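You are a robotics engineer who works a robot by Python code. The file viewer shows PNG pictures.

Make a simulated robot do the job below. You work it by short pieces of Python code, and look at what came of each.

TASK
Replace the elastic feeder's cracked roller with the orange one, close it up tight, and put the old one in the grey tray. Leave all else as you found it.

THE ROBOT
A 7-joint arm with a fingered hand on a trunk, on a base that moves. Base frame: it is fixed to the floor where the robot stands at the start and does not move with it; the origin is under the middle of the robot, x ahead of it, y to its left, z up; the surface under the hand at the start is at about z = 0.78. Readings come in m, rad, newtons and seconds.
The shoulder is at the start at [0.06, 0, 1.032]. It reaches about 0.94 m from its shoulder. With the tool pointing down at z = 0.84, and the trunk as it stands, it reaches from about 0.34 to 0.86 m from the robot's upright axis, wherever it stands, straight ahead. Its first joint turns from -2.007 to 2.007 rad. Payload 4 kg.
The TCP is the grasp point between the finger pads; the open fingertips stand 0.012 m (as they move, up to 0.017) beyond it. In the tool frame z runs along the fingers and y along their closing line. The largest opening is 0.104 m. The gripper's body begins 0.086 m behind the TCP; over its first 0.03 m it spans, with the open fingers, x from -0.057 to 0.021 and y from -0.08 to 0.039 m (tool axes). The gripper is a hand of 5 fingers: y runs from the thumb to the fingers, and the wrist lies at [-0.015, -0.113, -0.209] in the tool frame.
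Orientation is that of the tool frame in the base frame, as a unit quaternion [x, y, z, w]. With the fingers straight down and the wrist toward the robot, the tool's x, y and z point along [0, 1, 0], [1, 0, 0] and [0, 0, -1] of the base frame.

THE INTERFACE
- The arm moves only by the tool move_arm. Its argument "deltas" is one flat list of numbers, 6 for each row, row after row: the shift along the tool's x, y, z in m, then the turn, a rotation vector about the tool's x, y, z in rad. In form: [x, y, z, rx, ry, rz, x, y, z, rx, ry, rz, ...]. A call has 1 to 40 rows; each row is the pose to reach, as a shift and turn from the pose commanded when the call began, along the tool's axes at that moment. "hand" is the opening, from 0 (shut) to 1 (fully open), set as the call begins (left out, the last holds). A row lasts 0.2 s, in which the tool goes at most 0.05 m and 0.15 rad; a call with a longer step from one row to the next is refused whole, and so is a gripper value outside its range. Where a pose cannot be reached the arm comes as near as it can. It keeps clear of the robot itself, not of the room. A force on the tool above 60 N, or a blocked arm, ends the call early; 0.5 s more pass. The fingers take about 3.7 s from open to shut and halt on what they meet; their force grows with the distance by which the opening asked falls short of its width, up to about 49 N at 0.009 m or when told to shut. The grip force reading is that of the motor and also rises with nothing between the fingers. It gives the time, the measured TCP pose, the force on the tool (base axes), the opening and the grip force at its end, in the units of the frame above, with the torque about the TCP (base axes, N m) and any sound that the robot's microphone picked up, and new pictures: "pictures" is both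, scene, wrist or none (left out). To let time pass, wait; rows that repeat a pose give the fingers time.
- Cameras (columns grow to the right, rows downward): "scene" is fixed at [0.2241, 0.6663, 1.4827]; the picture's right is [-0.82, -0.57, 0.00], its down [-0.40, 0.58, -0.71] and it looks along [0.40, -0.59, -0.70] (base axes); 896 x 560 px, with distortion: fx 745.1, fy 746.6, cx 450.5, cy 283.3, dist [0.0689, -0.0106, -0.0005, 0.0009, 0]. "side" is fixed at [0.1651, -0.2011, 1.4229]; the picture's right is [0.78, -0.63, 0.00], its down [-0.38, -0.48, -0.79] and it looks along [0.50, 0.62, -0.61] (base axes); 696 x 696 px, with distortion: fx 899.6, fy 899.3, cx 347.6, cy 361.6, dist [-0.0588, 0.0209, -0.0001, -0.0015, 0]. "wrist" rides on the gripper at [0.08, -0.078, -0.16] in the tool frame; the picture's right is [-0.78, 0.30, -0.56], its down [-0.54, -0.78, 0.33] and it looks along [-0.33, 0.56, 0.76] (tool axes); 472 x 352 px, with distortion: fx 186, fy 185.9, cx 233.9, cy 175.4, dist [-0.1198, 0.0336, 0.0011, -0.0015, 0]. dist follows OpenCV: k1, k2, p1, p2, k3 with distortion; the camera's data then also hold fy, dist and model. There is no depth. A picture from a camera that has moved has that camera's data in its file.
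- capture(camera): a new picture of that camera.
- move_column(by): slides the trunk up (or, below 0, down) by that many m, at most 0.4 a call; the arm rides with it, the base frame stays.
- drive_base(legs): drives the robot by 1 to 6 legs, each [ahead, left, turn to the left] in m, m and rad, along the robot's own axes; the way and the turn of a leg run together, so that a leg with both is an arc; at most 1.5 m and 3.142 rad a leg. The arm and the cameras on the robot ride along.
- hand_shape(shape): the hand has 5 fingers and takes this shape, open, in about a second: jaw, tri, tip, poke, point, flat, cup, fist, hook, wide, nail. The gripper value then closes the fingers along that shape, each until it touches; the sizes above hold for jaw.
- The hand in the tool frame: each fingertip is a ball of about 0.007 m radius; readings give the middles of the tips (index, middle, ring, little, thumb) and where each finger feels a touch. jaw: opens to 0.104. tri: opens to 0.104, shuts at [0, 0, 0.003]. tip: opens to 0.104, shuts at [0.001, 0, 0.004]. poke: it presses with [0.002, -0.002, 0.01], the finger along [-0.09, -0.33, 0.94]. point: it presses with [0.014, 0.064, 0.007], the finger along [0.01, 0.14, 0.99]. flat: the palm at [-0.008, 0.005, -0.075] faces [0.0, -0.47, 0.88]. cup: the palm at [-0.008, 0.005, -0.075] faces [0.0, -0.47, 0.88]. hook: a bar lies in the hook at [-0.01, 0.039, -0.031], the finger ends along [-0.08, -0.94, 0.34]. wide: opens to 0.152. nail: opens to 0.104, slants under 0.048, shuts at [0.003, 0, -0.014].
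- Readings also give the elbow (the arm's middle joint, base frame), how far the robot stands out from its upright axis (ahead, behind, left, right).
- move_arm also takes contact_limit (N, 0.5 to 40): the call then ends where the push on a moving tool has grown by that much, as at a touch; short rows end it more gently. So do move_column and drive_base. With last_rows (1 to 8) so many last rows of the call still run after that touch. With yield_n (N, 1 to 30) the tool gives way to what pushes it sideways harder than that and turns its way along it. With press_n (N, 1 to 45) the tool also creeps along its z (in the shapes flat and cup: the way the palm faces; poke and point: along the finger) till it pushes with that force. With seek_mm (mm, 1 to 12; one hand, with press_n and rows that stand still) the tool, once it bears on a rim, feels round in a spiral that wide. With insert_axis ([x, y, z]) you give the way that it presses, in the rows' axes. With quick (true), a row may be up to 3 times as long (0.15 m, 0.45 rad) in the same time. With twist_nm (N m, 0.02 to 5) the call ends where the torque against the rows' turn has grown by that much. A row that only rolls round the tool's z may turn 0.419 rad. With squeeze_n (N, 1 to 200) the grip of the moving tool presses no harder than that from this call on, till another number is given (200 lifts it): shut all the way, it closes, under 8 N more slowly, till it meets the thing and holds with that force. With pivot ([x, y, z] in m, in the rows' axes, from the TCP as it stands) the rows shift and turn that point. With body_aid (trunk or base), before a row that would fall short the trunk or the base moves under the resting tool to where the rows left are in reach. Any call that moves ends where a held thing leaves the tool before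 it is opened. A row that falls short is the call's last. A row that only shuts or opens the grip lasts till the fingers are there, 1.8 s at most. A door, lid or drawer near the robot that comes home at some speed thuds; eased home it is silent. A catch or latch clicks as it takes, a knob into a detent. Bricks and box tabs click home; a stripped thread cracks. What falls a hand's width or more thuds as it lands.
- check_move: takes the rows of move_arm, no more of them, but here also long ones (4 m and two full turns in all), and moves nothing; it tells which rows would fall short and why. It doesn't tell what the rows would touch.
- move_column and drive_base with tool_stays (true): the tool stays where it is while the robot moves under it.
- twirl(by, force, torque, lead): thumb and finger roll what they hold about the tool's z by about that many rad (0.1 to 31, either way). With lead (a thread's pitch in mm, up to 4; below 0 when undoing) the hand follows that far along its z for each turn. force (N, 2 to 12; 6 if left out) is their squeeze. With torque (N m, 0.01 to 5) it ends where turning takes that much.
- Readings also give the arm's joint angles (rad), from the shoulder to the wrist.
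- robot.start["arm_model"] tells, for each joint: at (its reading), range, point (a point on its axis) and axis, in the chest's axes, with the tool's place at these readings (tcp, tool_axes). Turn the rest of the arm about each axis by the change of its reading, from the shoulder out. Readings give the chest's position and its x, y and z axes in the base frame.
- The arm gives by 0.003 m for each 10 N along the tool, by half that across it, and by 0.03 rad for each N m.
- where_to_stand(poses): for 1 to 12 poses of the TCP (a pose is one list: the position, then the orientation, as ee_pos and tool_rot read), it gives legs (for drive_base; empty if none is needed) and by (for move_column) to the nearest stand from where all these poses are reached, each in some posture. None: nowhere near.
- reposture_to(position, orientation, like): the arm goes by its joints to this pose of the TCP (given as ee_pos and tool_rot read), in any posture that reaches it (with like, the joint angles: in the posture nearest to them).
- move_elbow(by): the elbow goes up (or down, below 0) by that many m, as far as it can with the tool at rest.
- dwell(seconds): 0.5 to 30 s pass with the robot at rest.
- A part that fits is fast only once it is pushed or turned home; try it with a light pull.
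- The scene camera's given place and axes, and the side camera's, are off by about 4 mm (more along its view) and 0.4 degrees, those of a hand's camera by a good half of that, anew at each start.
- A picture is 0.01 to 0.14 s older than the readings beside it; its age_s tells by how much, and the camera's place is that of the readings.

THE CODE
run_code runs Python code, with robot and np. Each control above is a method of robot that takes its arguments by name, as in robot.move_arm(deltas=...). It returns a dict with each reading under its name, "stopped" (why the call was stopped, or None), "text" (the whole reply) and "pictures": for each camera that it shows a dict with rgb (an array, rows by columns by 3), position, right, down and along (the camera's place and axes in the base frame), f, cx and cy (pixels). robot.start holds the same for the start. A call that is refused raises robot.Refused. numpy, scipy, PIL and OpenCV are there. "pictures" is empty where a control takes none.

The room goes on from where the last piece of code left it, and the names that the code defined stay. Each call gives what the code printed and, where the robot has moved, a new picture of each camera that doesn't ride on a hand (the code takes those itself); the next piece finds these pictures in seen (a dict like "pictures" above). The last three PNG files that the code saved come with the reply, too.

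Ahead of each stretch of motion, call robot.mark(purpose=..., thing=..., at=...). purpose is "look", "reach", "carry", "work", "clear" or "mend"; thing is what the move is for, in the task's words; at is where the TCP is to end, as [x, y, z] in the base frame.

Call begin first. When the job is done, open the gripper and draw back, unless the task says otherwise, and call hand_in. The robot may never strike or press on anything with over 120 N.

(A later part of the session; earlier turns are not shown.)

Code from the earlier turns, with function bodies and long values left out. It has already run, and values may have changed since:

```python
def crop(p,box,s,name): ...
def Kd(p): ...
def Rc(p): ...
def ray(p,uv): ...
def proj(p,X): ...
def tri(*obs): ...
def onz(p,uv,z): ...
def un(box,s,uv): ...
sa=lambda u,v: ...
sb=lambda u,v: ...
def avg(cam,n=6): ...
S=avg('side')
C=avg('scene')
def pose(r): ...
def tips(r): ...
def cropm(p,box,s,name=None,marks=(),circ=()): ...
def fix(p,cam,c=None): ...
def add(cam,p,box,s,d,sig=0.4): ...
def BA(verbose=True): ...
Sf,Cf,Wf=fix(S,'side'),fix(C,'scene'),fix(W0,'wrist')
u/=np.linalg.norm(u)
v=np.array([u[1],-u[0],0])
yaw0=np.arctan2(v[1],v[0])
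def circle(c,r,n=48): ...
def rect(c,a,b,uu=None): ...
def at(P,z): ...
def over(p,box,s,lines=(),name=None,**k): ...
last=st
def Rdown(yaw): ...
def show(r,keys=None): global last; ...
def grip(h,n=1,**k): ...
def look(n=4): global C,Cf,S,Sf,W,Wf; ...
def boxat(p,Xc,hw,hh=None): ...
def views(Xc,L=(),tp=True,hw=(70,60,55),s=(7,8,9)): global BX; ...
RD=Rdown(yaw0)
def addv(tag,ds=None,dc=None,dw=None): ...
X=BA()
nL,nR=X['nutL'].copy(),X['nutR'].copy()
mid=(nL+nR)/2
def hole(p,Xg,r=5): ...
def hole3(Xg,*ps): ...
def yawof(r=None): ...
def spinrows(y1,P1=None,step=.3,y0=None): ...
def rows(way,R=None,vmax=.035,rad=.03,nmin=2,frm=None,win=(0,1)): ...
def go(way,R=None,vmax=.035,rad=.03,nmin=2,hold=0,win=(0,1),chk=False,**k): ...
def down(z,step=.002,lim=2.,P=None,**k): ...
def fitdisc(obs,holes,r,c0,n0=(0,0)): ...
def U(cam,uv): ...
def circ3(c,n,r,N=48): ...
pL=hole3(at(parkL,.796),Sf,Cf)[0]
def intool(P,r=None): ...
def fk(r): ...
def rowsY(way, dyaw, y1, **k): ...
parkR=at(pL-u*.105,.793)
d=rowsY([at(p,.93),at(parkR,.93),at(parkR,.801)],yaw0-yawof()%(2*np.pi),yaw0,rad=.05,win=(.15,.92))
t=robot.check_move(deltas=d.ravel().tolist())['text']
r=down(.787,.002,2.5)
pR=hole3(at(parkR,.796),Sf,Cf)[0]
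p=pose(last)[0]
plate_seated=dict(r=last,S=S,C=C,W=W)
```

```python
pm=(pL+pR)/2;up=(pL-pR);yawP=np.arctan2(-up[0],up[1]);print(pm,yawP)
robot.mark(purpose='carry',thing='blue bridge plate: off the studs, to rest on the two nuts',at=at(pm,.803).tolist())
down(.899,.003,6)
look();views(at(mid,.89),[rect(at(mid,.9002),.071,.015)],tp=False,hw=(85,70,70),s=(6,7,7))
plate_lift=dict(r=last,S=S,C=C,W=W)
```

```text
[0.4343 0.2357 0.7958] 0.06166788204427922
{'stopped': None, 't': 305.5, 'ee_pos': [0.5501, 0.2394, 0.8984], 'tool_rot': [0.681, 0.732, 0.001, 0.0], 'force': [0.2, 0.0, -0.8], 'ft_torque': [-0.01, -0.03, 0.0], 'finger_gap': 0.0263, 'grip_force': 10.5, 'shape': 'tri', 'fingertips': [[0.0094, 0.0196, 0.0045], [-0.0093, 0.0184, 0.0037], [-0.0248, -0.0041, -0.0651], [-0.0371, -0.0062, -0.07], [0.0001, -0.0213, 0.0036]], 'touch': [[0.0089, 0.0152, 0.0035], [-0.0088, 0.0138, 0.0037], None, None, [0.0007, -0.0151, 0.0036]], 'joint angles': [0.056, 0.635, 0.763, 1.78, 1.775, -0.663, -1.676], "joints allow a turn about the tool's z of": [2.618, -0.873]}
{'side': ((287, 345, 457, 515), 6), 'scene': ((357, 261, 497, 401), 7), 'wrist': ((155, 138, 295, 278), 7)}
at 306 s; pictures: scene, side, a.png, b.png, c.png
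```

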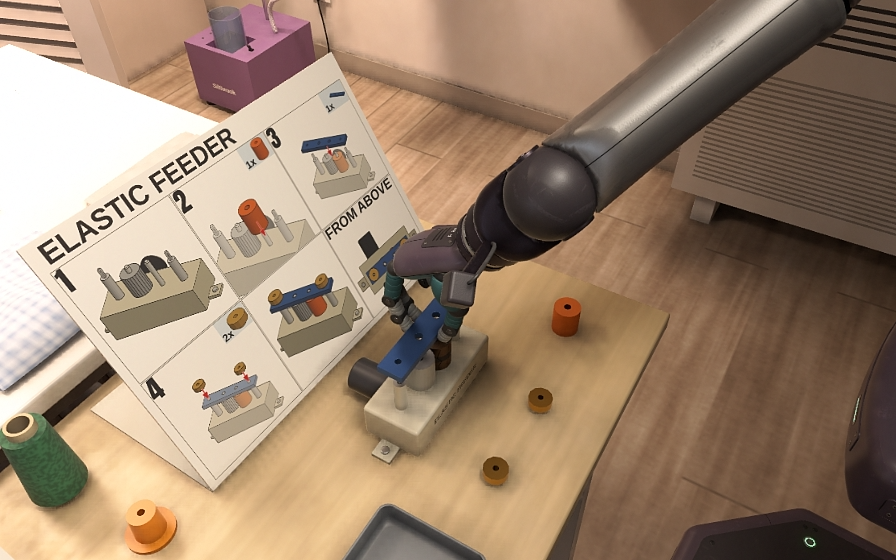

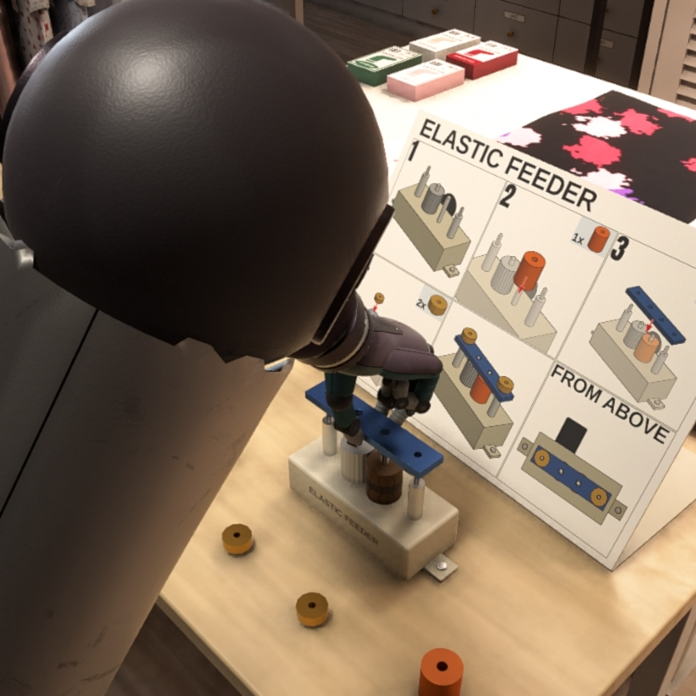

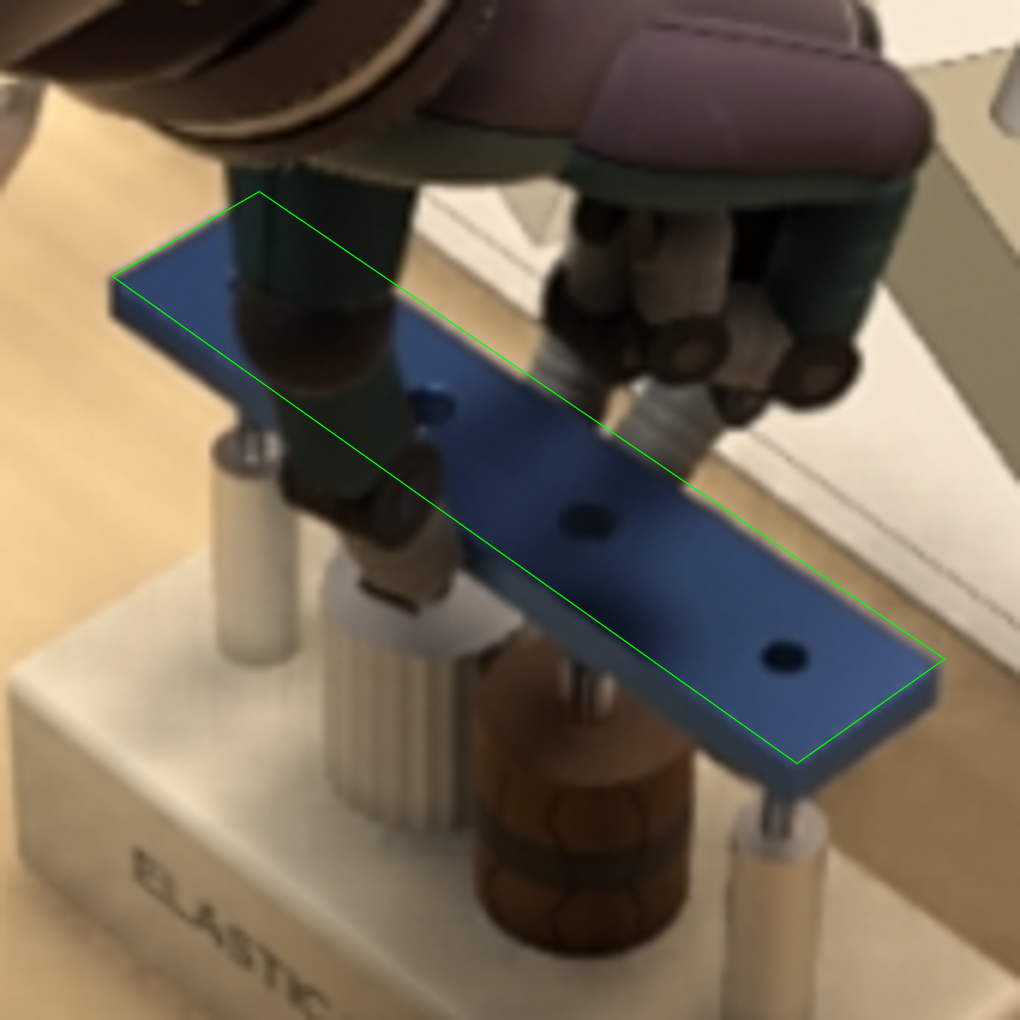

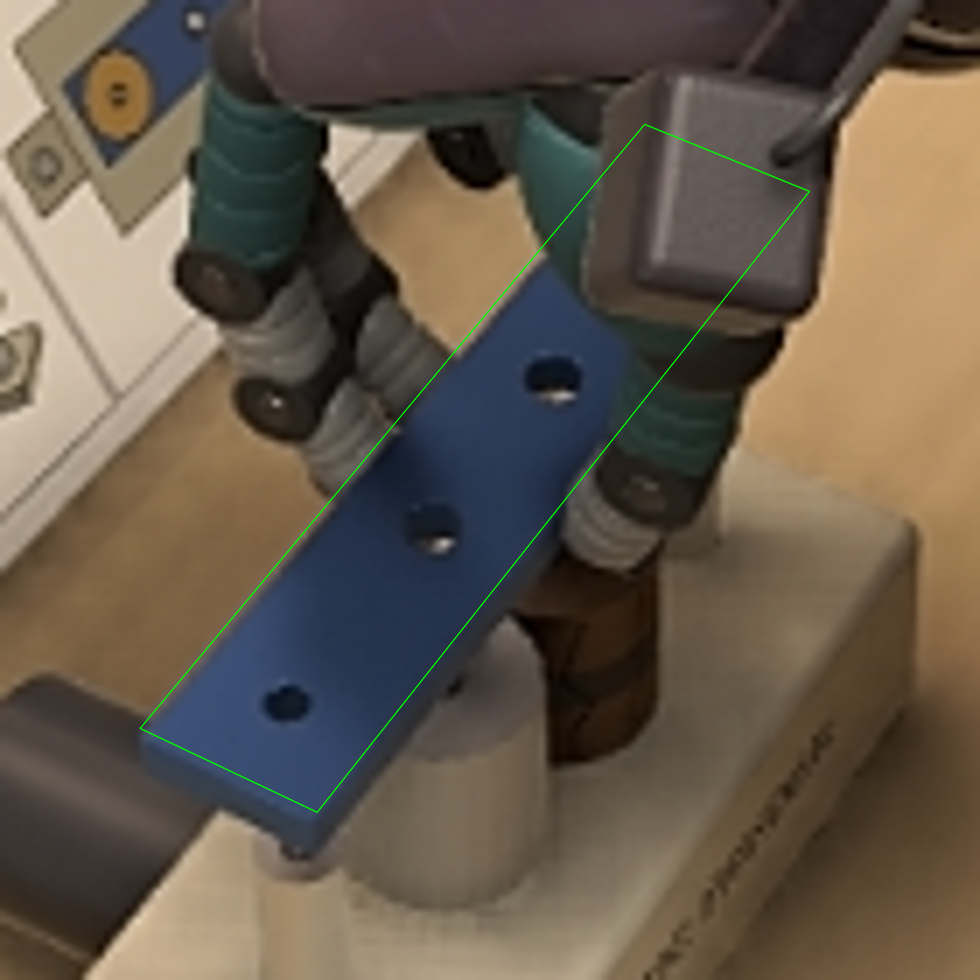

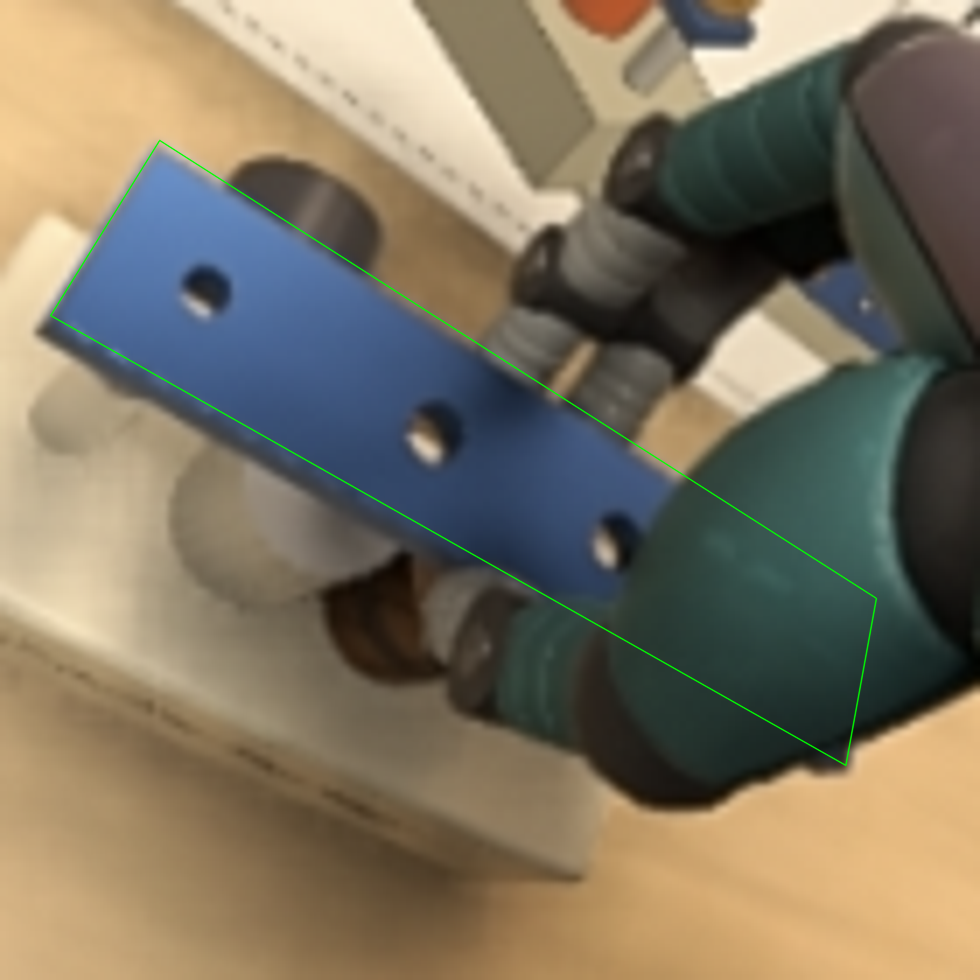

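```python
p=pose(last)[0]
go([at(p,.92),at(pm,.92),at(pm,.812)],RD,vmax=.028,rad=.05,chk=True)
assert last['stopped'] is None and 'touch' in last
r=down(.798,.002,2.5,P=pm+v*.0005)
if r['stopped']:
    robot.mark(purpose='clear',thing='blue bridge plate',at=at(pm,.84).tolist())
    grip(.45)
look();views(at(pm,.80),[rect(at(pm,.8038),.071,.015)],tp=False,hw=(85,70,70),s=(6,7,7))
```

```text
{'stopped': None, 't': 308.5, 'ee_pos': [0.4351, 0.2362, 0.8134], 'tool_rot': [0.679, 0.734, -0.001, -0.001], 'force': [0.1, 0.7, -0.3], 'ft_torque': [0.0, -0.02, -0.04], 'finger_gap': 0.026, 'grip_force': 9.8, 'shape': 'tri', 'fingertips': [[0.0094, 0.0196, 0.0045], [-0.0087, 0.0203, 0.0038], [-0.0248, -0.0041, -0.0651], [-0.0371, -0.0062, -0.07], [0.0001, -0.0213, 0.0036]], 'touch': [[0.0099, 0.014, 0.0041], [-0.0085, 0.0151, 0.0041], None, None, [0.0003, -0.0145, 0.0026]], 'joint angles': [-0.087, 0.649, 0.688, 2.136, 1.309, -0.689, -1.005], "joints allow a turn about the tool's z of": [5.411, -4.363]}
{'stopped': "stopped in row 8: the force on the tool changed by as much as was asked; the commanded pose now lies on the row's line, as far along as the tool got", 't': 310.7, 'ee_pos': [0.4349, 0.2368, 0.8022], 'tool_rot': [0.678, 0.735, -0.001, -0.001], 'force': [-0.1, -0.4, 0.7], 'ft_torque': [0.01, -0.01, -0.01], 'finger_gap': 0.0258, 'grip_force': 10.5, 'shape': 'tri', 'fingertips': [[0.0079, 0.0195, 0.0038], [-0.0087, 0.0203, 0.0038], [-0.0248, -0.0041, -0.0651], [-0.0371, -0.0062, -0.07], [0.0001, -0.0213, 0.0036]], 'touch': [[0.0082, 0.0142, 0.0043], [-0.0093, 0.0145, 0.0037], None, None, [0.0001, -0.015, 0.0026]], 'joint angles': [-0.101, 0.682, 0.675, 2.136, 1.258, -0.705, -0.958], "joints allow a turn about the tool's z of": [5.585, -4.363], 'stopped in row 8': "the force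 on the tool changed by as much as was asked; the commanded pose now lies on the row's line, as far along as the tool got"}
{'stopped': None, 't': 312.4, 'ee_pos': [0.4342, 0.2358, 0.8014], 'tool_rot': [0.678, 0.735, -0.001, -0.001], 'force': [-0.4, -0.5, -0.6], 'mean force': [-0.11, 0.06, -0.04], 'ft_torque': [0.02, 0.03, 0.04], 'finger_gap': 0.0473, 'grip_force': 0.0, 'shape': 'tri', 'fingertips': [[0.0089, 0.0314, 0.0035], [-0.0082, 0.0306, 0.0038], [-0.0249, -0.0074, -0.0557], [-0.0369, -0.0082, -0.0626], [-0.0006, -0.0317, 0.0028]], 'joint angles': [-0.098, 0.681, 0.675, 2.14, 1.257, -0.703, -0.958], "joints allow a turn about the tool's z of": [5.585, -4.363]}
{'side': ((187, 480, 357, 650), 6), 'scene': ((449, 359, 589, 499), 7), 'wrist': ((160, 138, 300, 278), 7)}
at 312 s; pictures: scene, side, a.png, b.png, c.png
```

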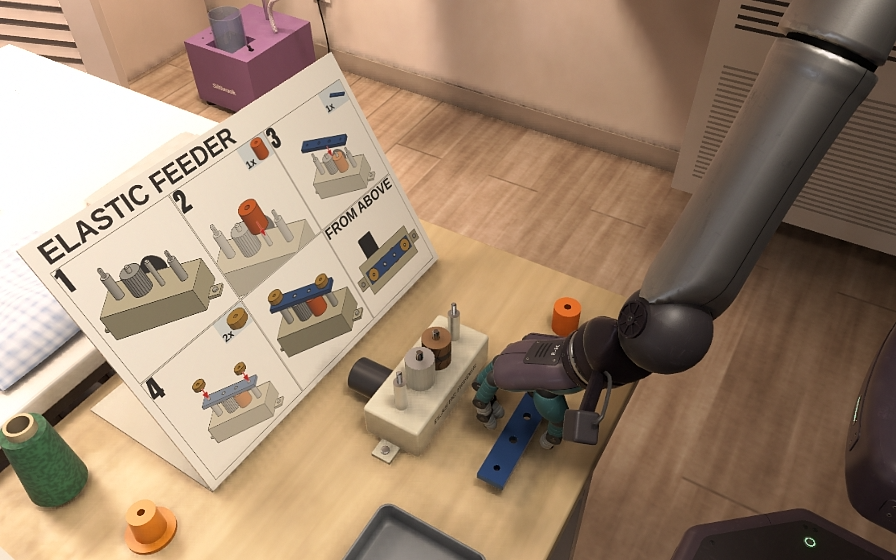

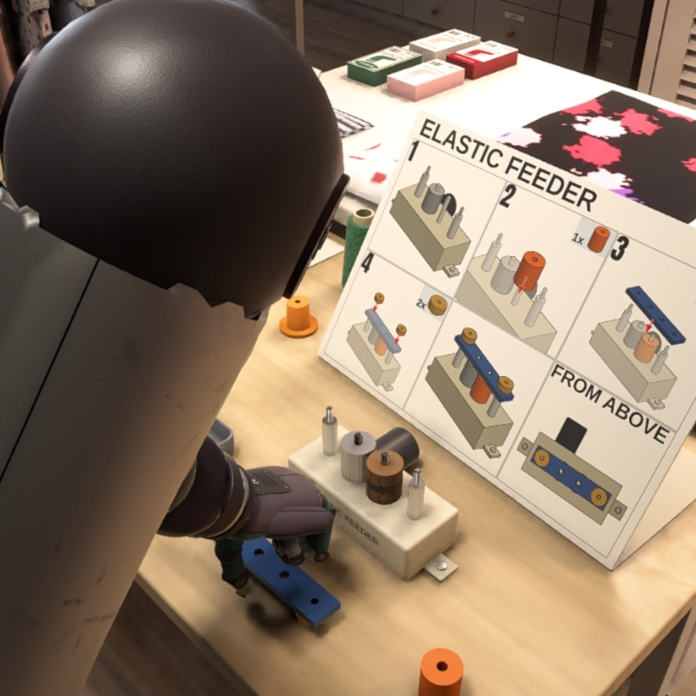

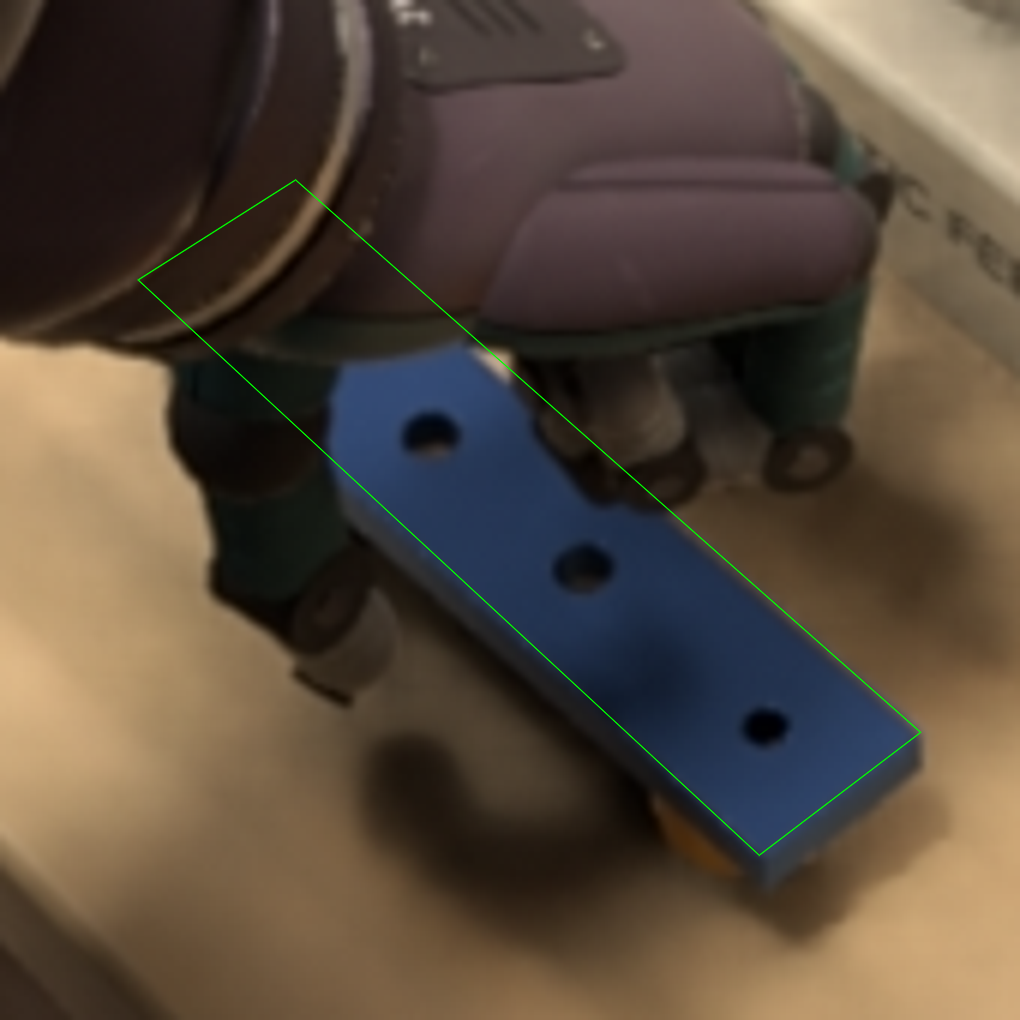

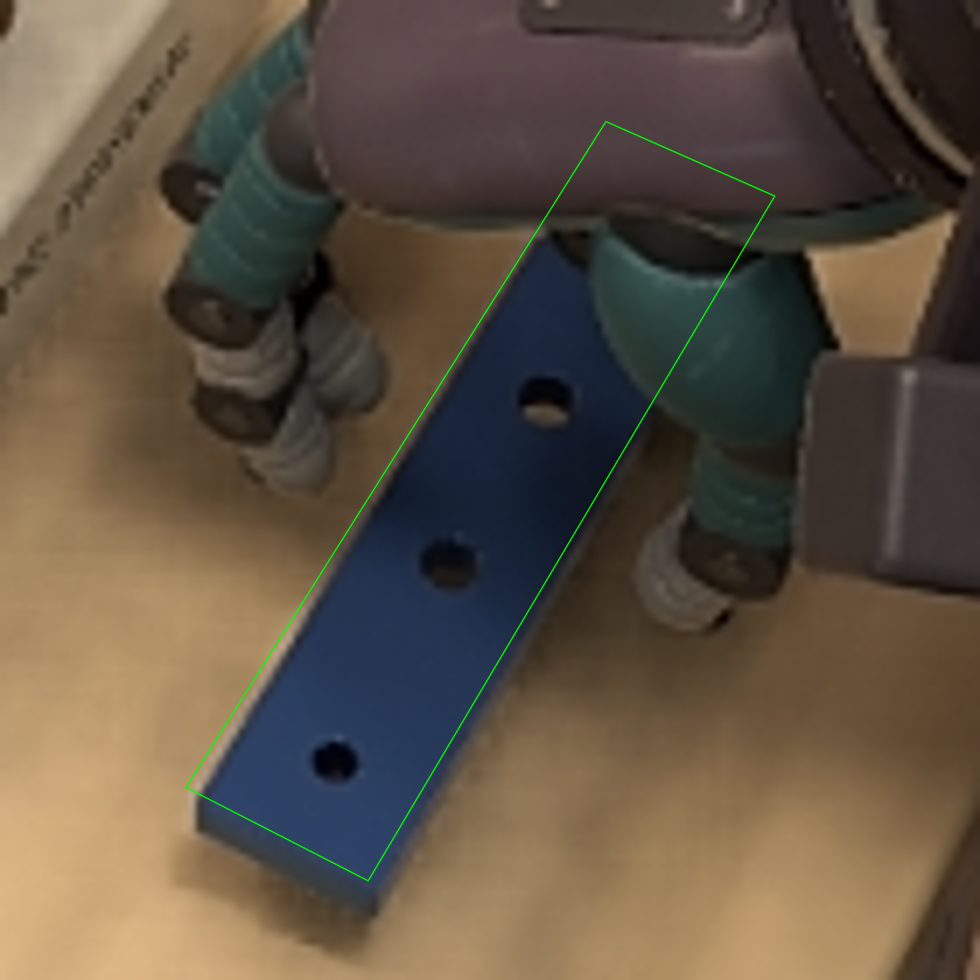

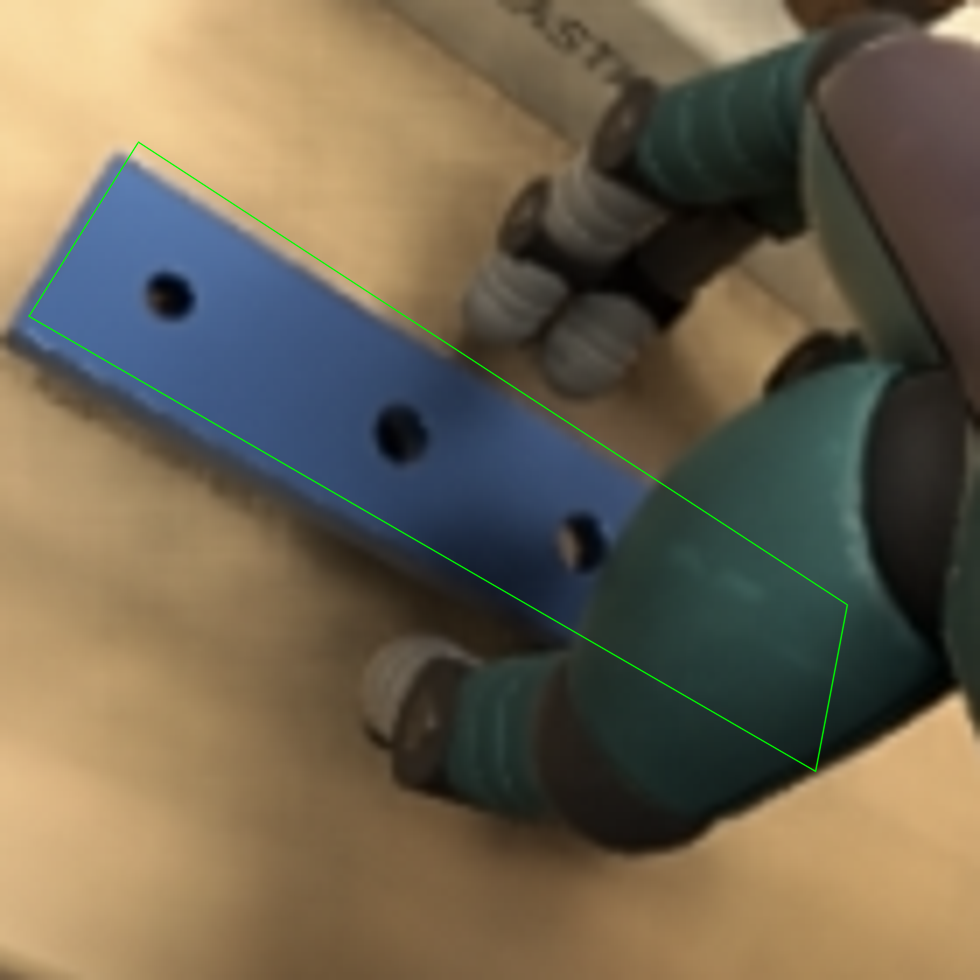

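```python
Sopen,Copen=S,C
aR=X['pinR'].copy();aL=X['pinL'].copy()
L=[circle(at(aR,.861),.016),circle(at(aR,.8725),.003),circle(at(aL,.8725),.003)]+[circle(at(n,.882),.0025) for n in(nL,nR)]+[circle(at(n,.8655),.007) for n in(nL,nR)]
over(Sf,(305,395,445,525),9,L,'a.png');over(Cf,(380,290,475,415),10,L,'b.png');over(Sf,(305,395,445,525),9,[],'c.png')
```

```text
at 312 s; pictures: a.png, b.png, c.png
```

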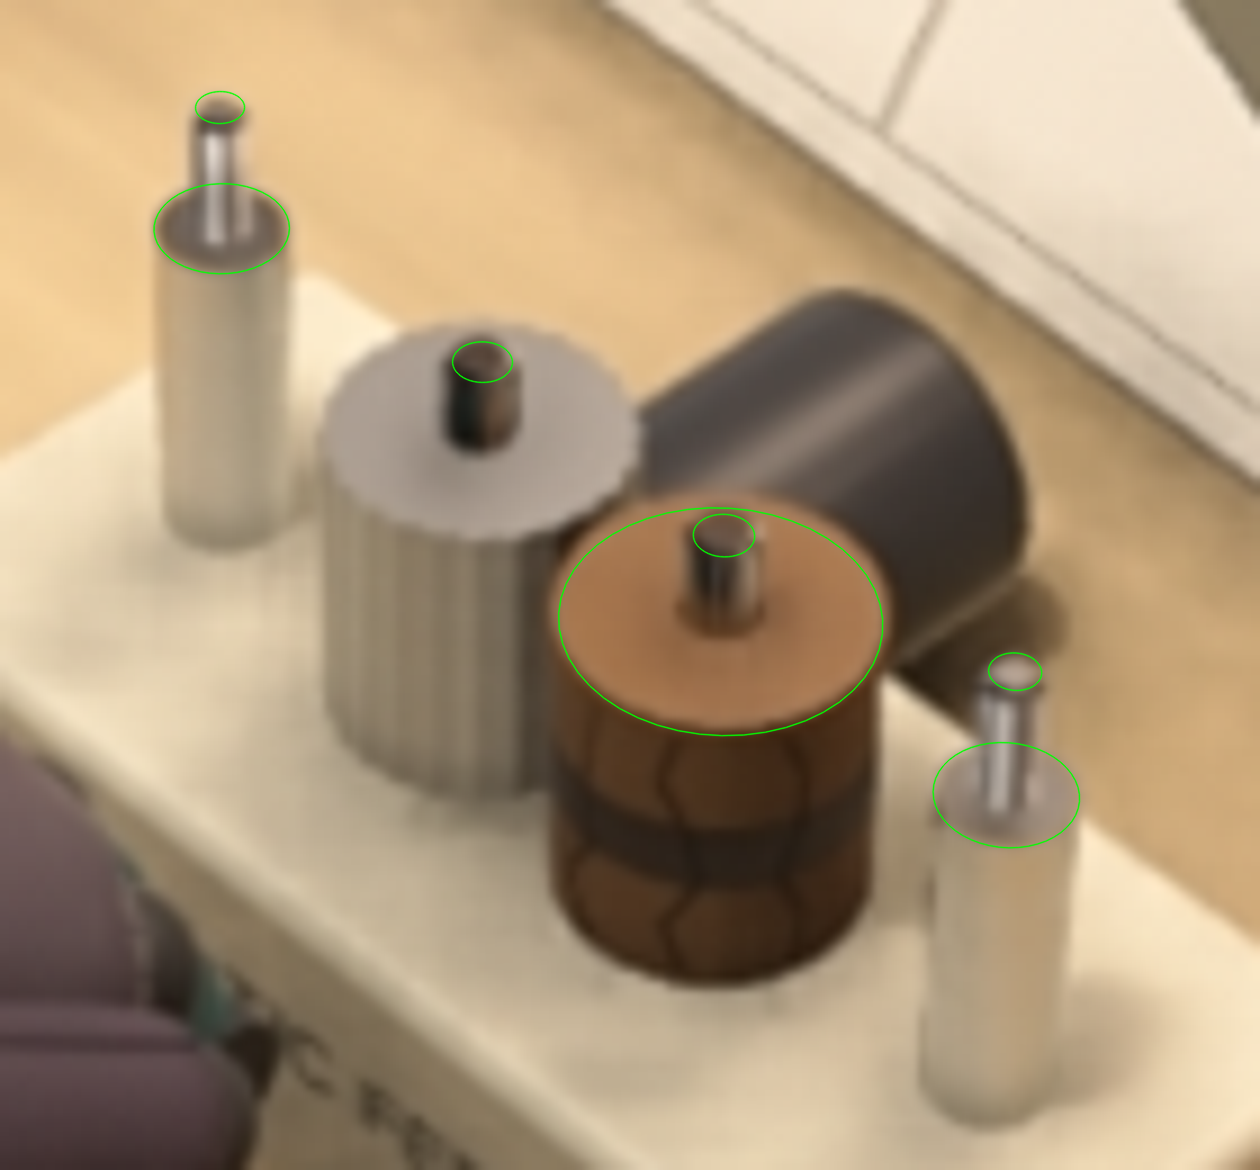

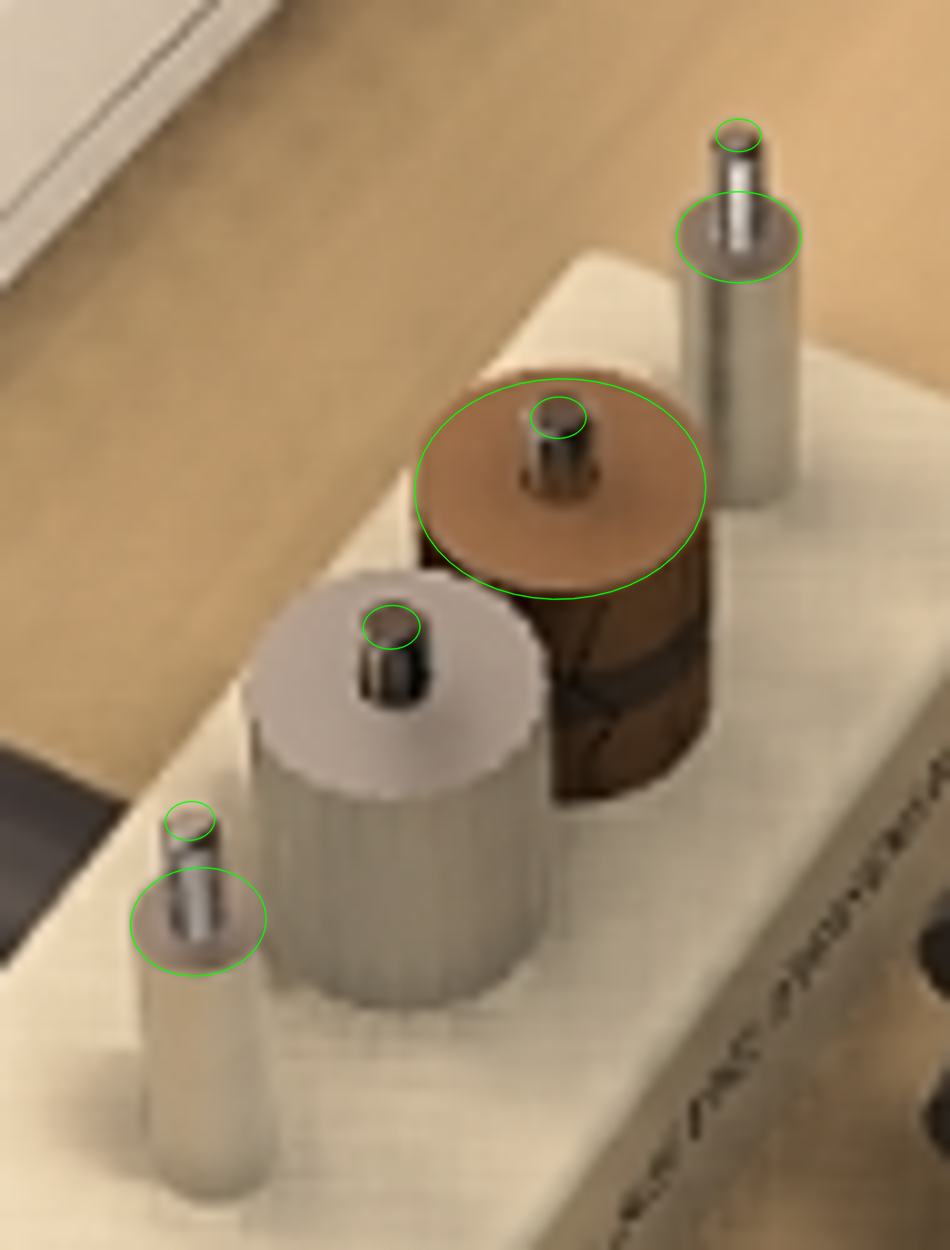

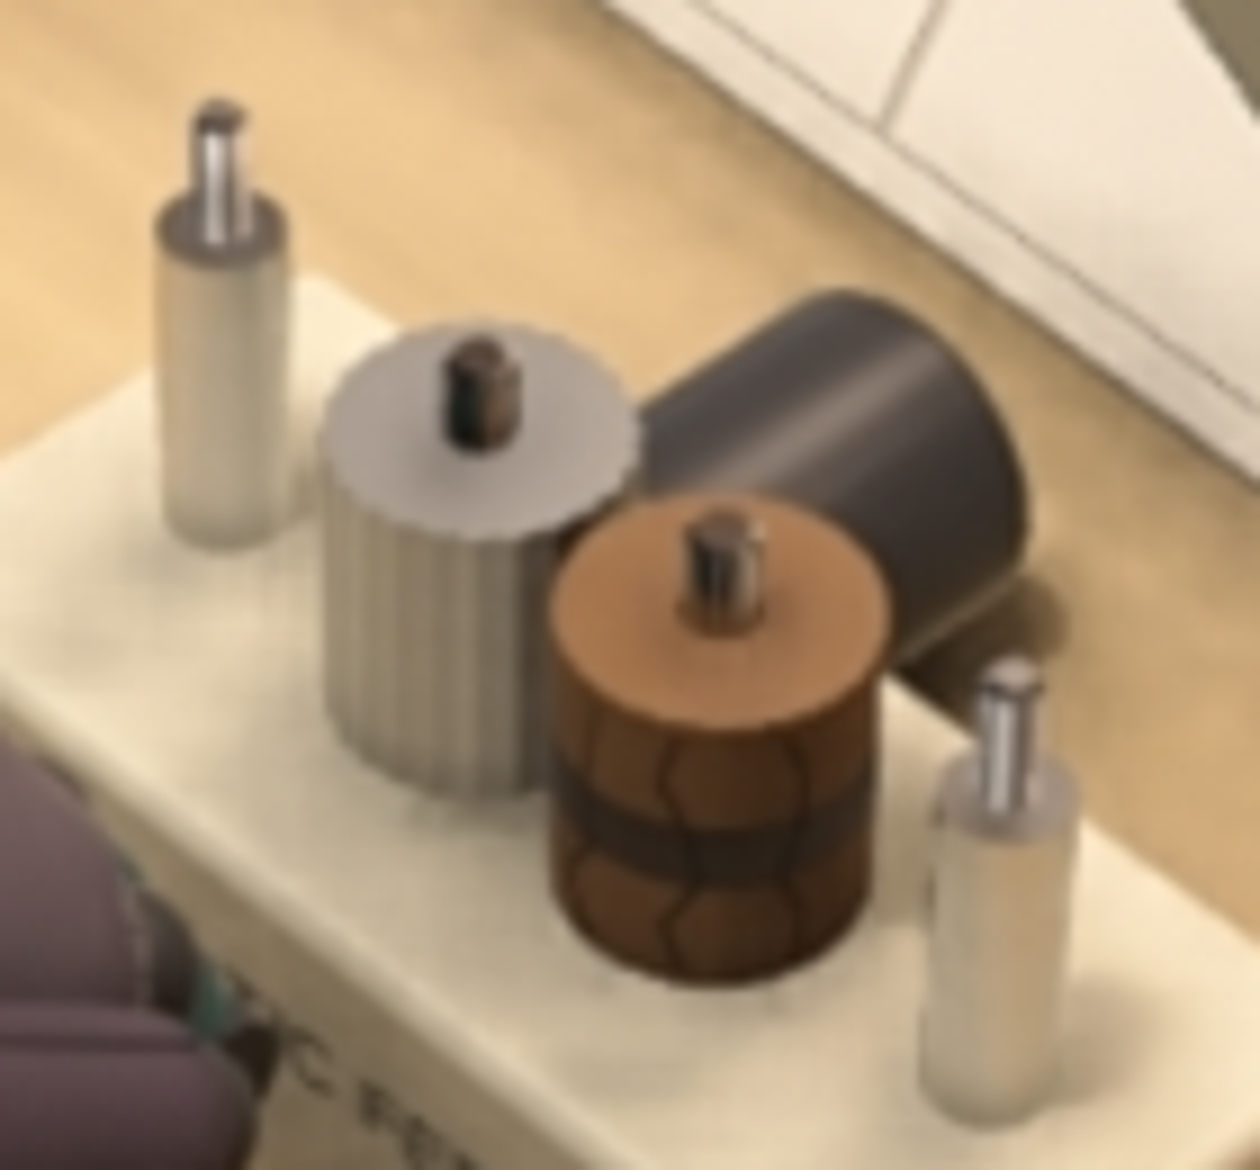

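```python
rr=plate_seated['r'];pp,RR=pose(rr)
for uv,x in[((700,438),-.047),((828,442),-.051),((610,435),-.034)]:
    o,dv=ray(fix(plate_seated['S'],'side'),un((286,357),6,uv));o=RR.T@(o-pp);dv=RR.T@dv;print(o+dv*(x-o[0])/dv[0])
robot.mark(purpose='reach',thing='cracked roller',at=at(aR,.857).tolist())
p=pose(last)[0]
go([at(p,.92),at(aR,.92),at(aR,.878)],RD,rad=.06,chk=True,hand=.46)
down(.857,.004,3,P=aR+v*.0015)
look();views(at(aR,.86),[circle(at(aR,.8625),.0165)],hw=(60,50,45),s=(8,9,10))
```

```text
[-0.047  -0.0136 -0.0582]
[-0.051   0.0083 -0.0465]
[-0.034  -0.0176 -0.0525]
{'stopped': None, 't': 315.1, 'ee_pos': [0.5513, 0.2239, 0.8776], 'tool_rot': [0.678, 0.735, -0.001, -0.001], 'force': [-0.2, 1.3, 0.4], 'ft_torque': [0.01, -0.01, 0.01], 'finger_gap': 0.0473, 'grip_force': 0.0, 'shape': 'tri', 'fingertips': [[0.0089, 0.0314, 0.0035], [-0.0082, 0.0306, 0.0038], [-0.0247, -0.0066, -0.0554], [-0.0354, -0.008, -0.062], [-0.0006, -0.0317, 0.0028]], 'joint angles': [0.052, 0.644, 0.7, 1.815, 1.723, -0.597, -1.637], "joints allow a turn about the tool's z of": [5.585, -0.873]}
{'stopped': None, 't': 316.8, 'ee_pos': [0.5539, 0.2241, 0.8587], 'tool_rot': [0.678, 0.735, -0.001, -0.002], 'force': [1.0, -0.1, 0.8], 'ft_torque': [-0.01, 0.02, 0.01], 'finger_gap': 0.0473, 'grip_force': 0.2, 'shape': 'tri', 'fingertips': [[0.0089, 0.0314, 0.0035], [-0.0082, 0.0306, 0.0038], [-0.0247, -0.0066, -0.0554], [-0.0354, -0.008, -0.062], [-0.0006, -0.0317, 0.0028]], 'joint angles': [0.023, 0.686, 0.665, 1.813, 1.642, -0.583, -1.56], "joints allow a turn about the tool's z of": [5.585, -0.873]}
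{'side': ((325, 404, 445, 524), 8), 'scene': ((386, 289, 486, 389), 9), 'wrist': ((187, 163, 277, 253), 10)}
at 317 s; pictures: scene, side, a.png, b.png, c.png
```

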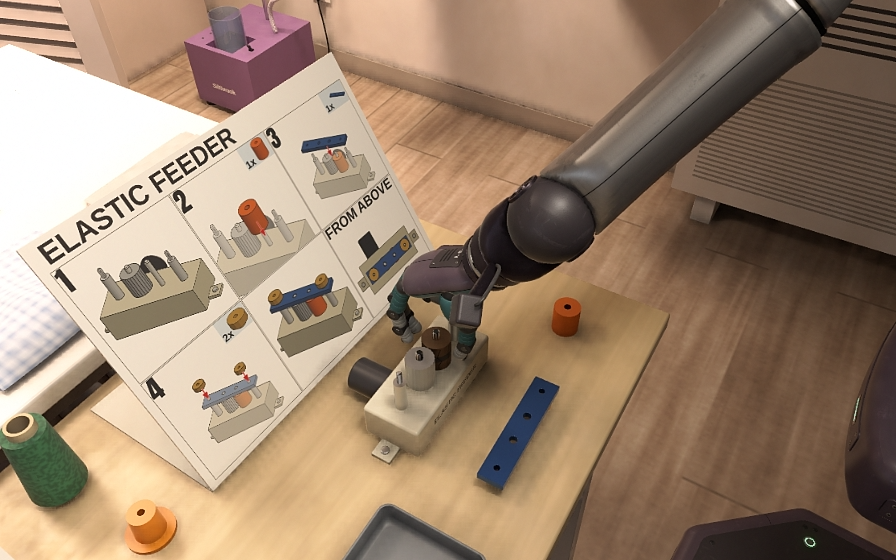

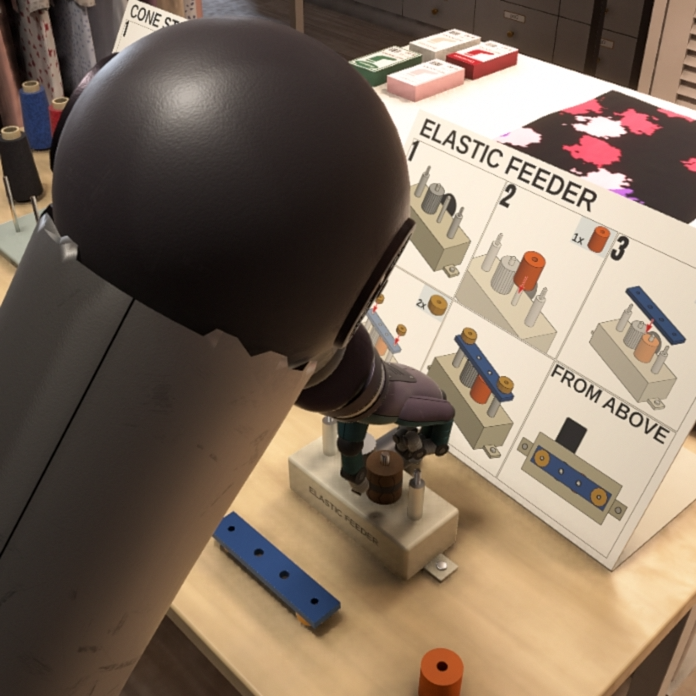

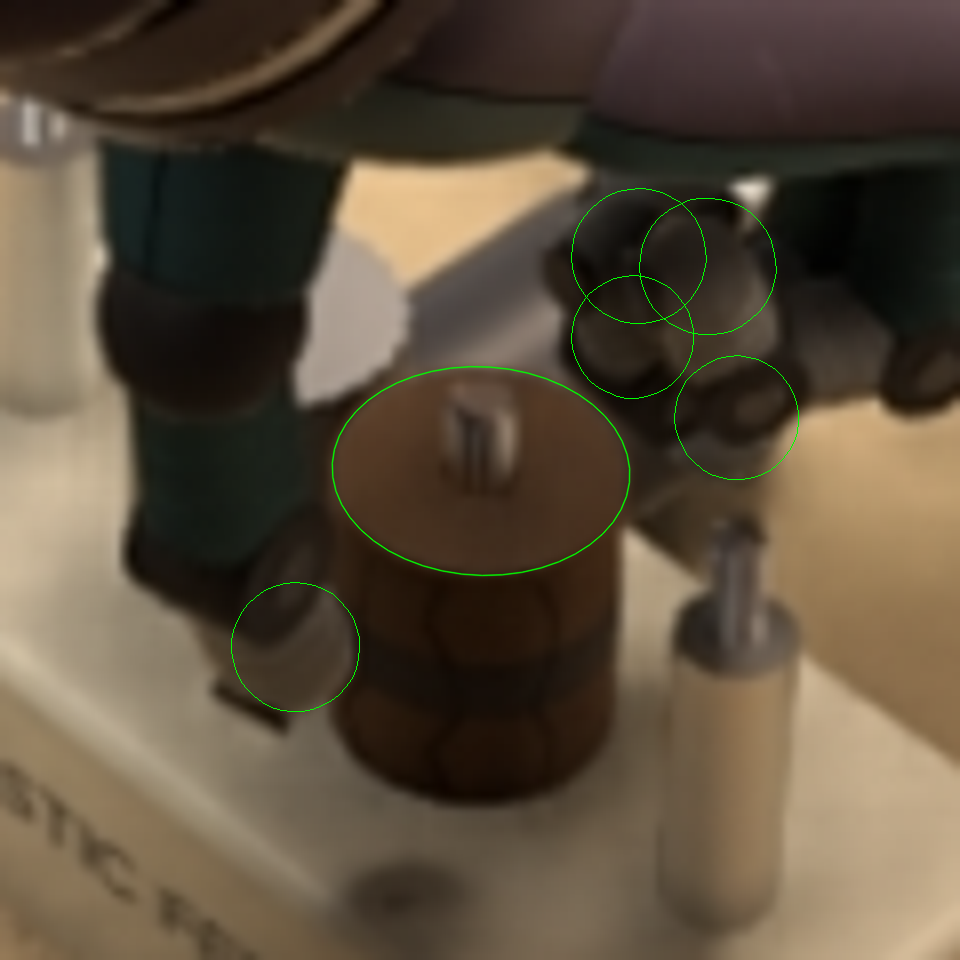

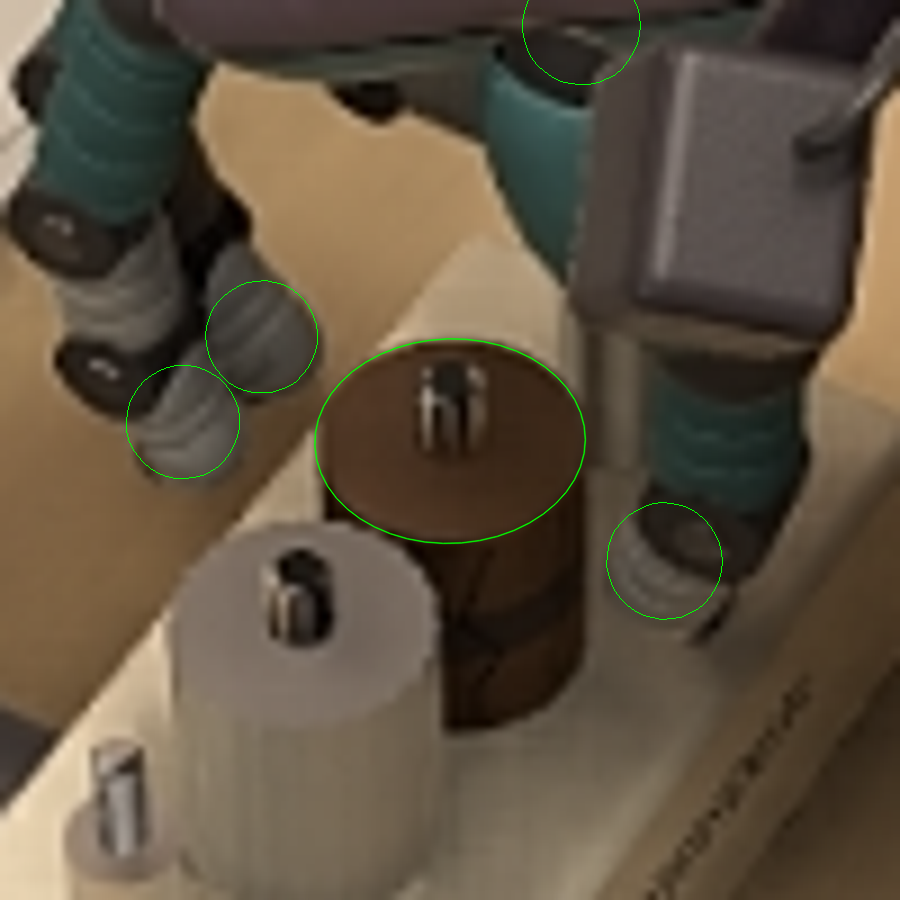

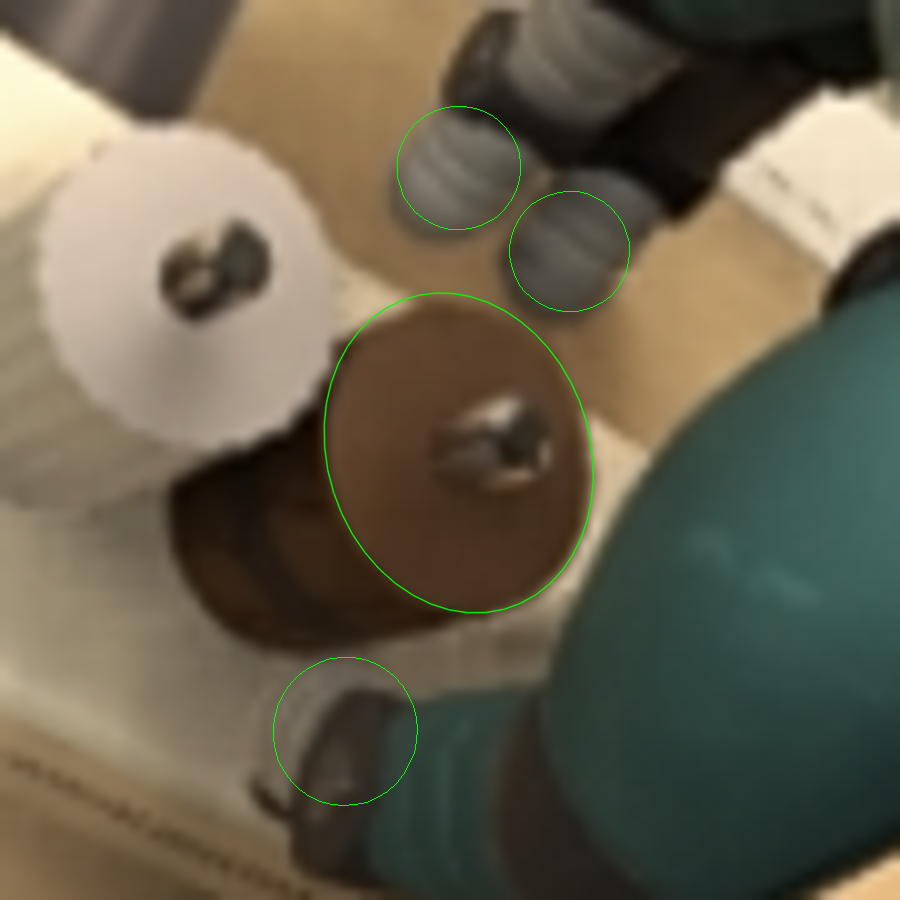

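```python
show(robot.move_arm(deltas=[0,-.0018,.001,0,0,0]*6,hand=0,squeeze_n=9))
look();old_seated=dict(r=last,S=S,C=C,W=W)
tray=np.array([.436,.434,.816])
robot.mark(purpose='carry',thing='cracked roller: to the grey tray',at=tray.tolist())
assert 'touch' in last
down(.918,.005,6)
look();views(at(aR,.90),[circle(at(aR,.9235),.0165)],hw=(60,50,45),s=(8,9,10))
```

```text
{'stopped': None, 't': 318.5, 'ee_pos': [0.5524, 0.225, 0.8553], 'tool_rot': [0.678, 0.735, -0.001, -0.001], 'force': [1.9, -1.3, 0.0], 'mean force': [0.92, 0.04, 0.11], 'ft_torque': [0.04, -0.04, -0.01], 'finger_gap': 0.0258, 'grip_force': 6.2, 'shape': 'tri', 'fingertips': [[0.0089, 0.0196, 0.0034], [-0.0088, 0.0193, 0.0031], [-0.0245, -0.0069, -0.06], [-0.0365, -0.0069, -0.0664], [0.0013, -0.0216, 0.0027]], 'touch': [[0.0061, 0.0149, 0.0037], [-0.0062, 0.015, 0.0037], None, None, [0.0003, -0.0155, 0.0026]], 'joint angles': [0.023, 0.684, 0.661, 1.82, 1.634, -0.581, -1.55], "joints allow a turn about the tool's z of": [5.585, -0.873]}
{'stopped': None, 't': 321.8, 'ee_pos': [0.5503, 0.2256, 0.9198], 'tool_rot': [0.678, 0.735, -0.001, -0.001], 'force': [-0.9, 0.0, -0.1], 'ft_torque': [-0.02, -0.01, 0.03], 'finger_gap': 0.026, 'grip_force': 9.3, 'shape': 'tri', 'fingertips': [[0.0088, 0.0179, 0.0024], [-0.008, 0.0185, 0.0039], [-0.0249, -0.0043, -0.0663], [-0.0371, -0.006, -0.0692], [0.0005, -0.022, 0.0025]], 'touch': [[0.0059, 0.0137, 0.0043], [-0.0053, 0.0139, 0.0046], None, None, [0.0005, -0.0172, 0.0028]], 'joint angles': [0.112, 0.579, 0.782, 1.787, 1.871, -0.648, -1.789], "joints allow a turn about the tool's z of": [2.443, -0.873]}
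{'side': ((326, 371, 446, 491), 8), 'scene': ((385, 264, 485, 364), 9), 'wrist': ((177, 164, 267, 254), 10)}
at 322 s; pictures: scene, side, a.png, b.png, c.png
```

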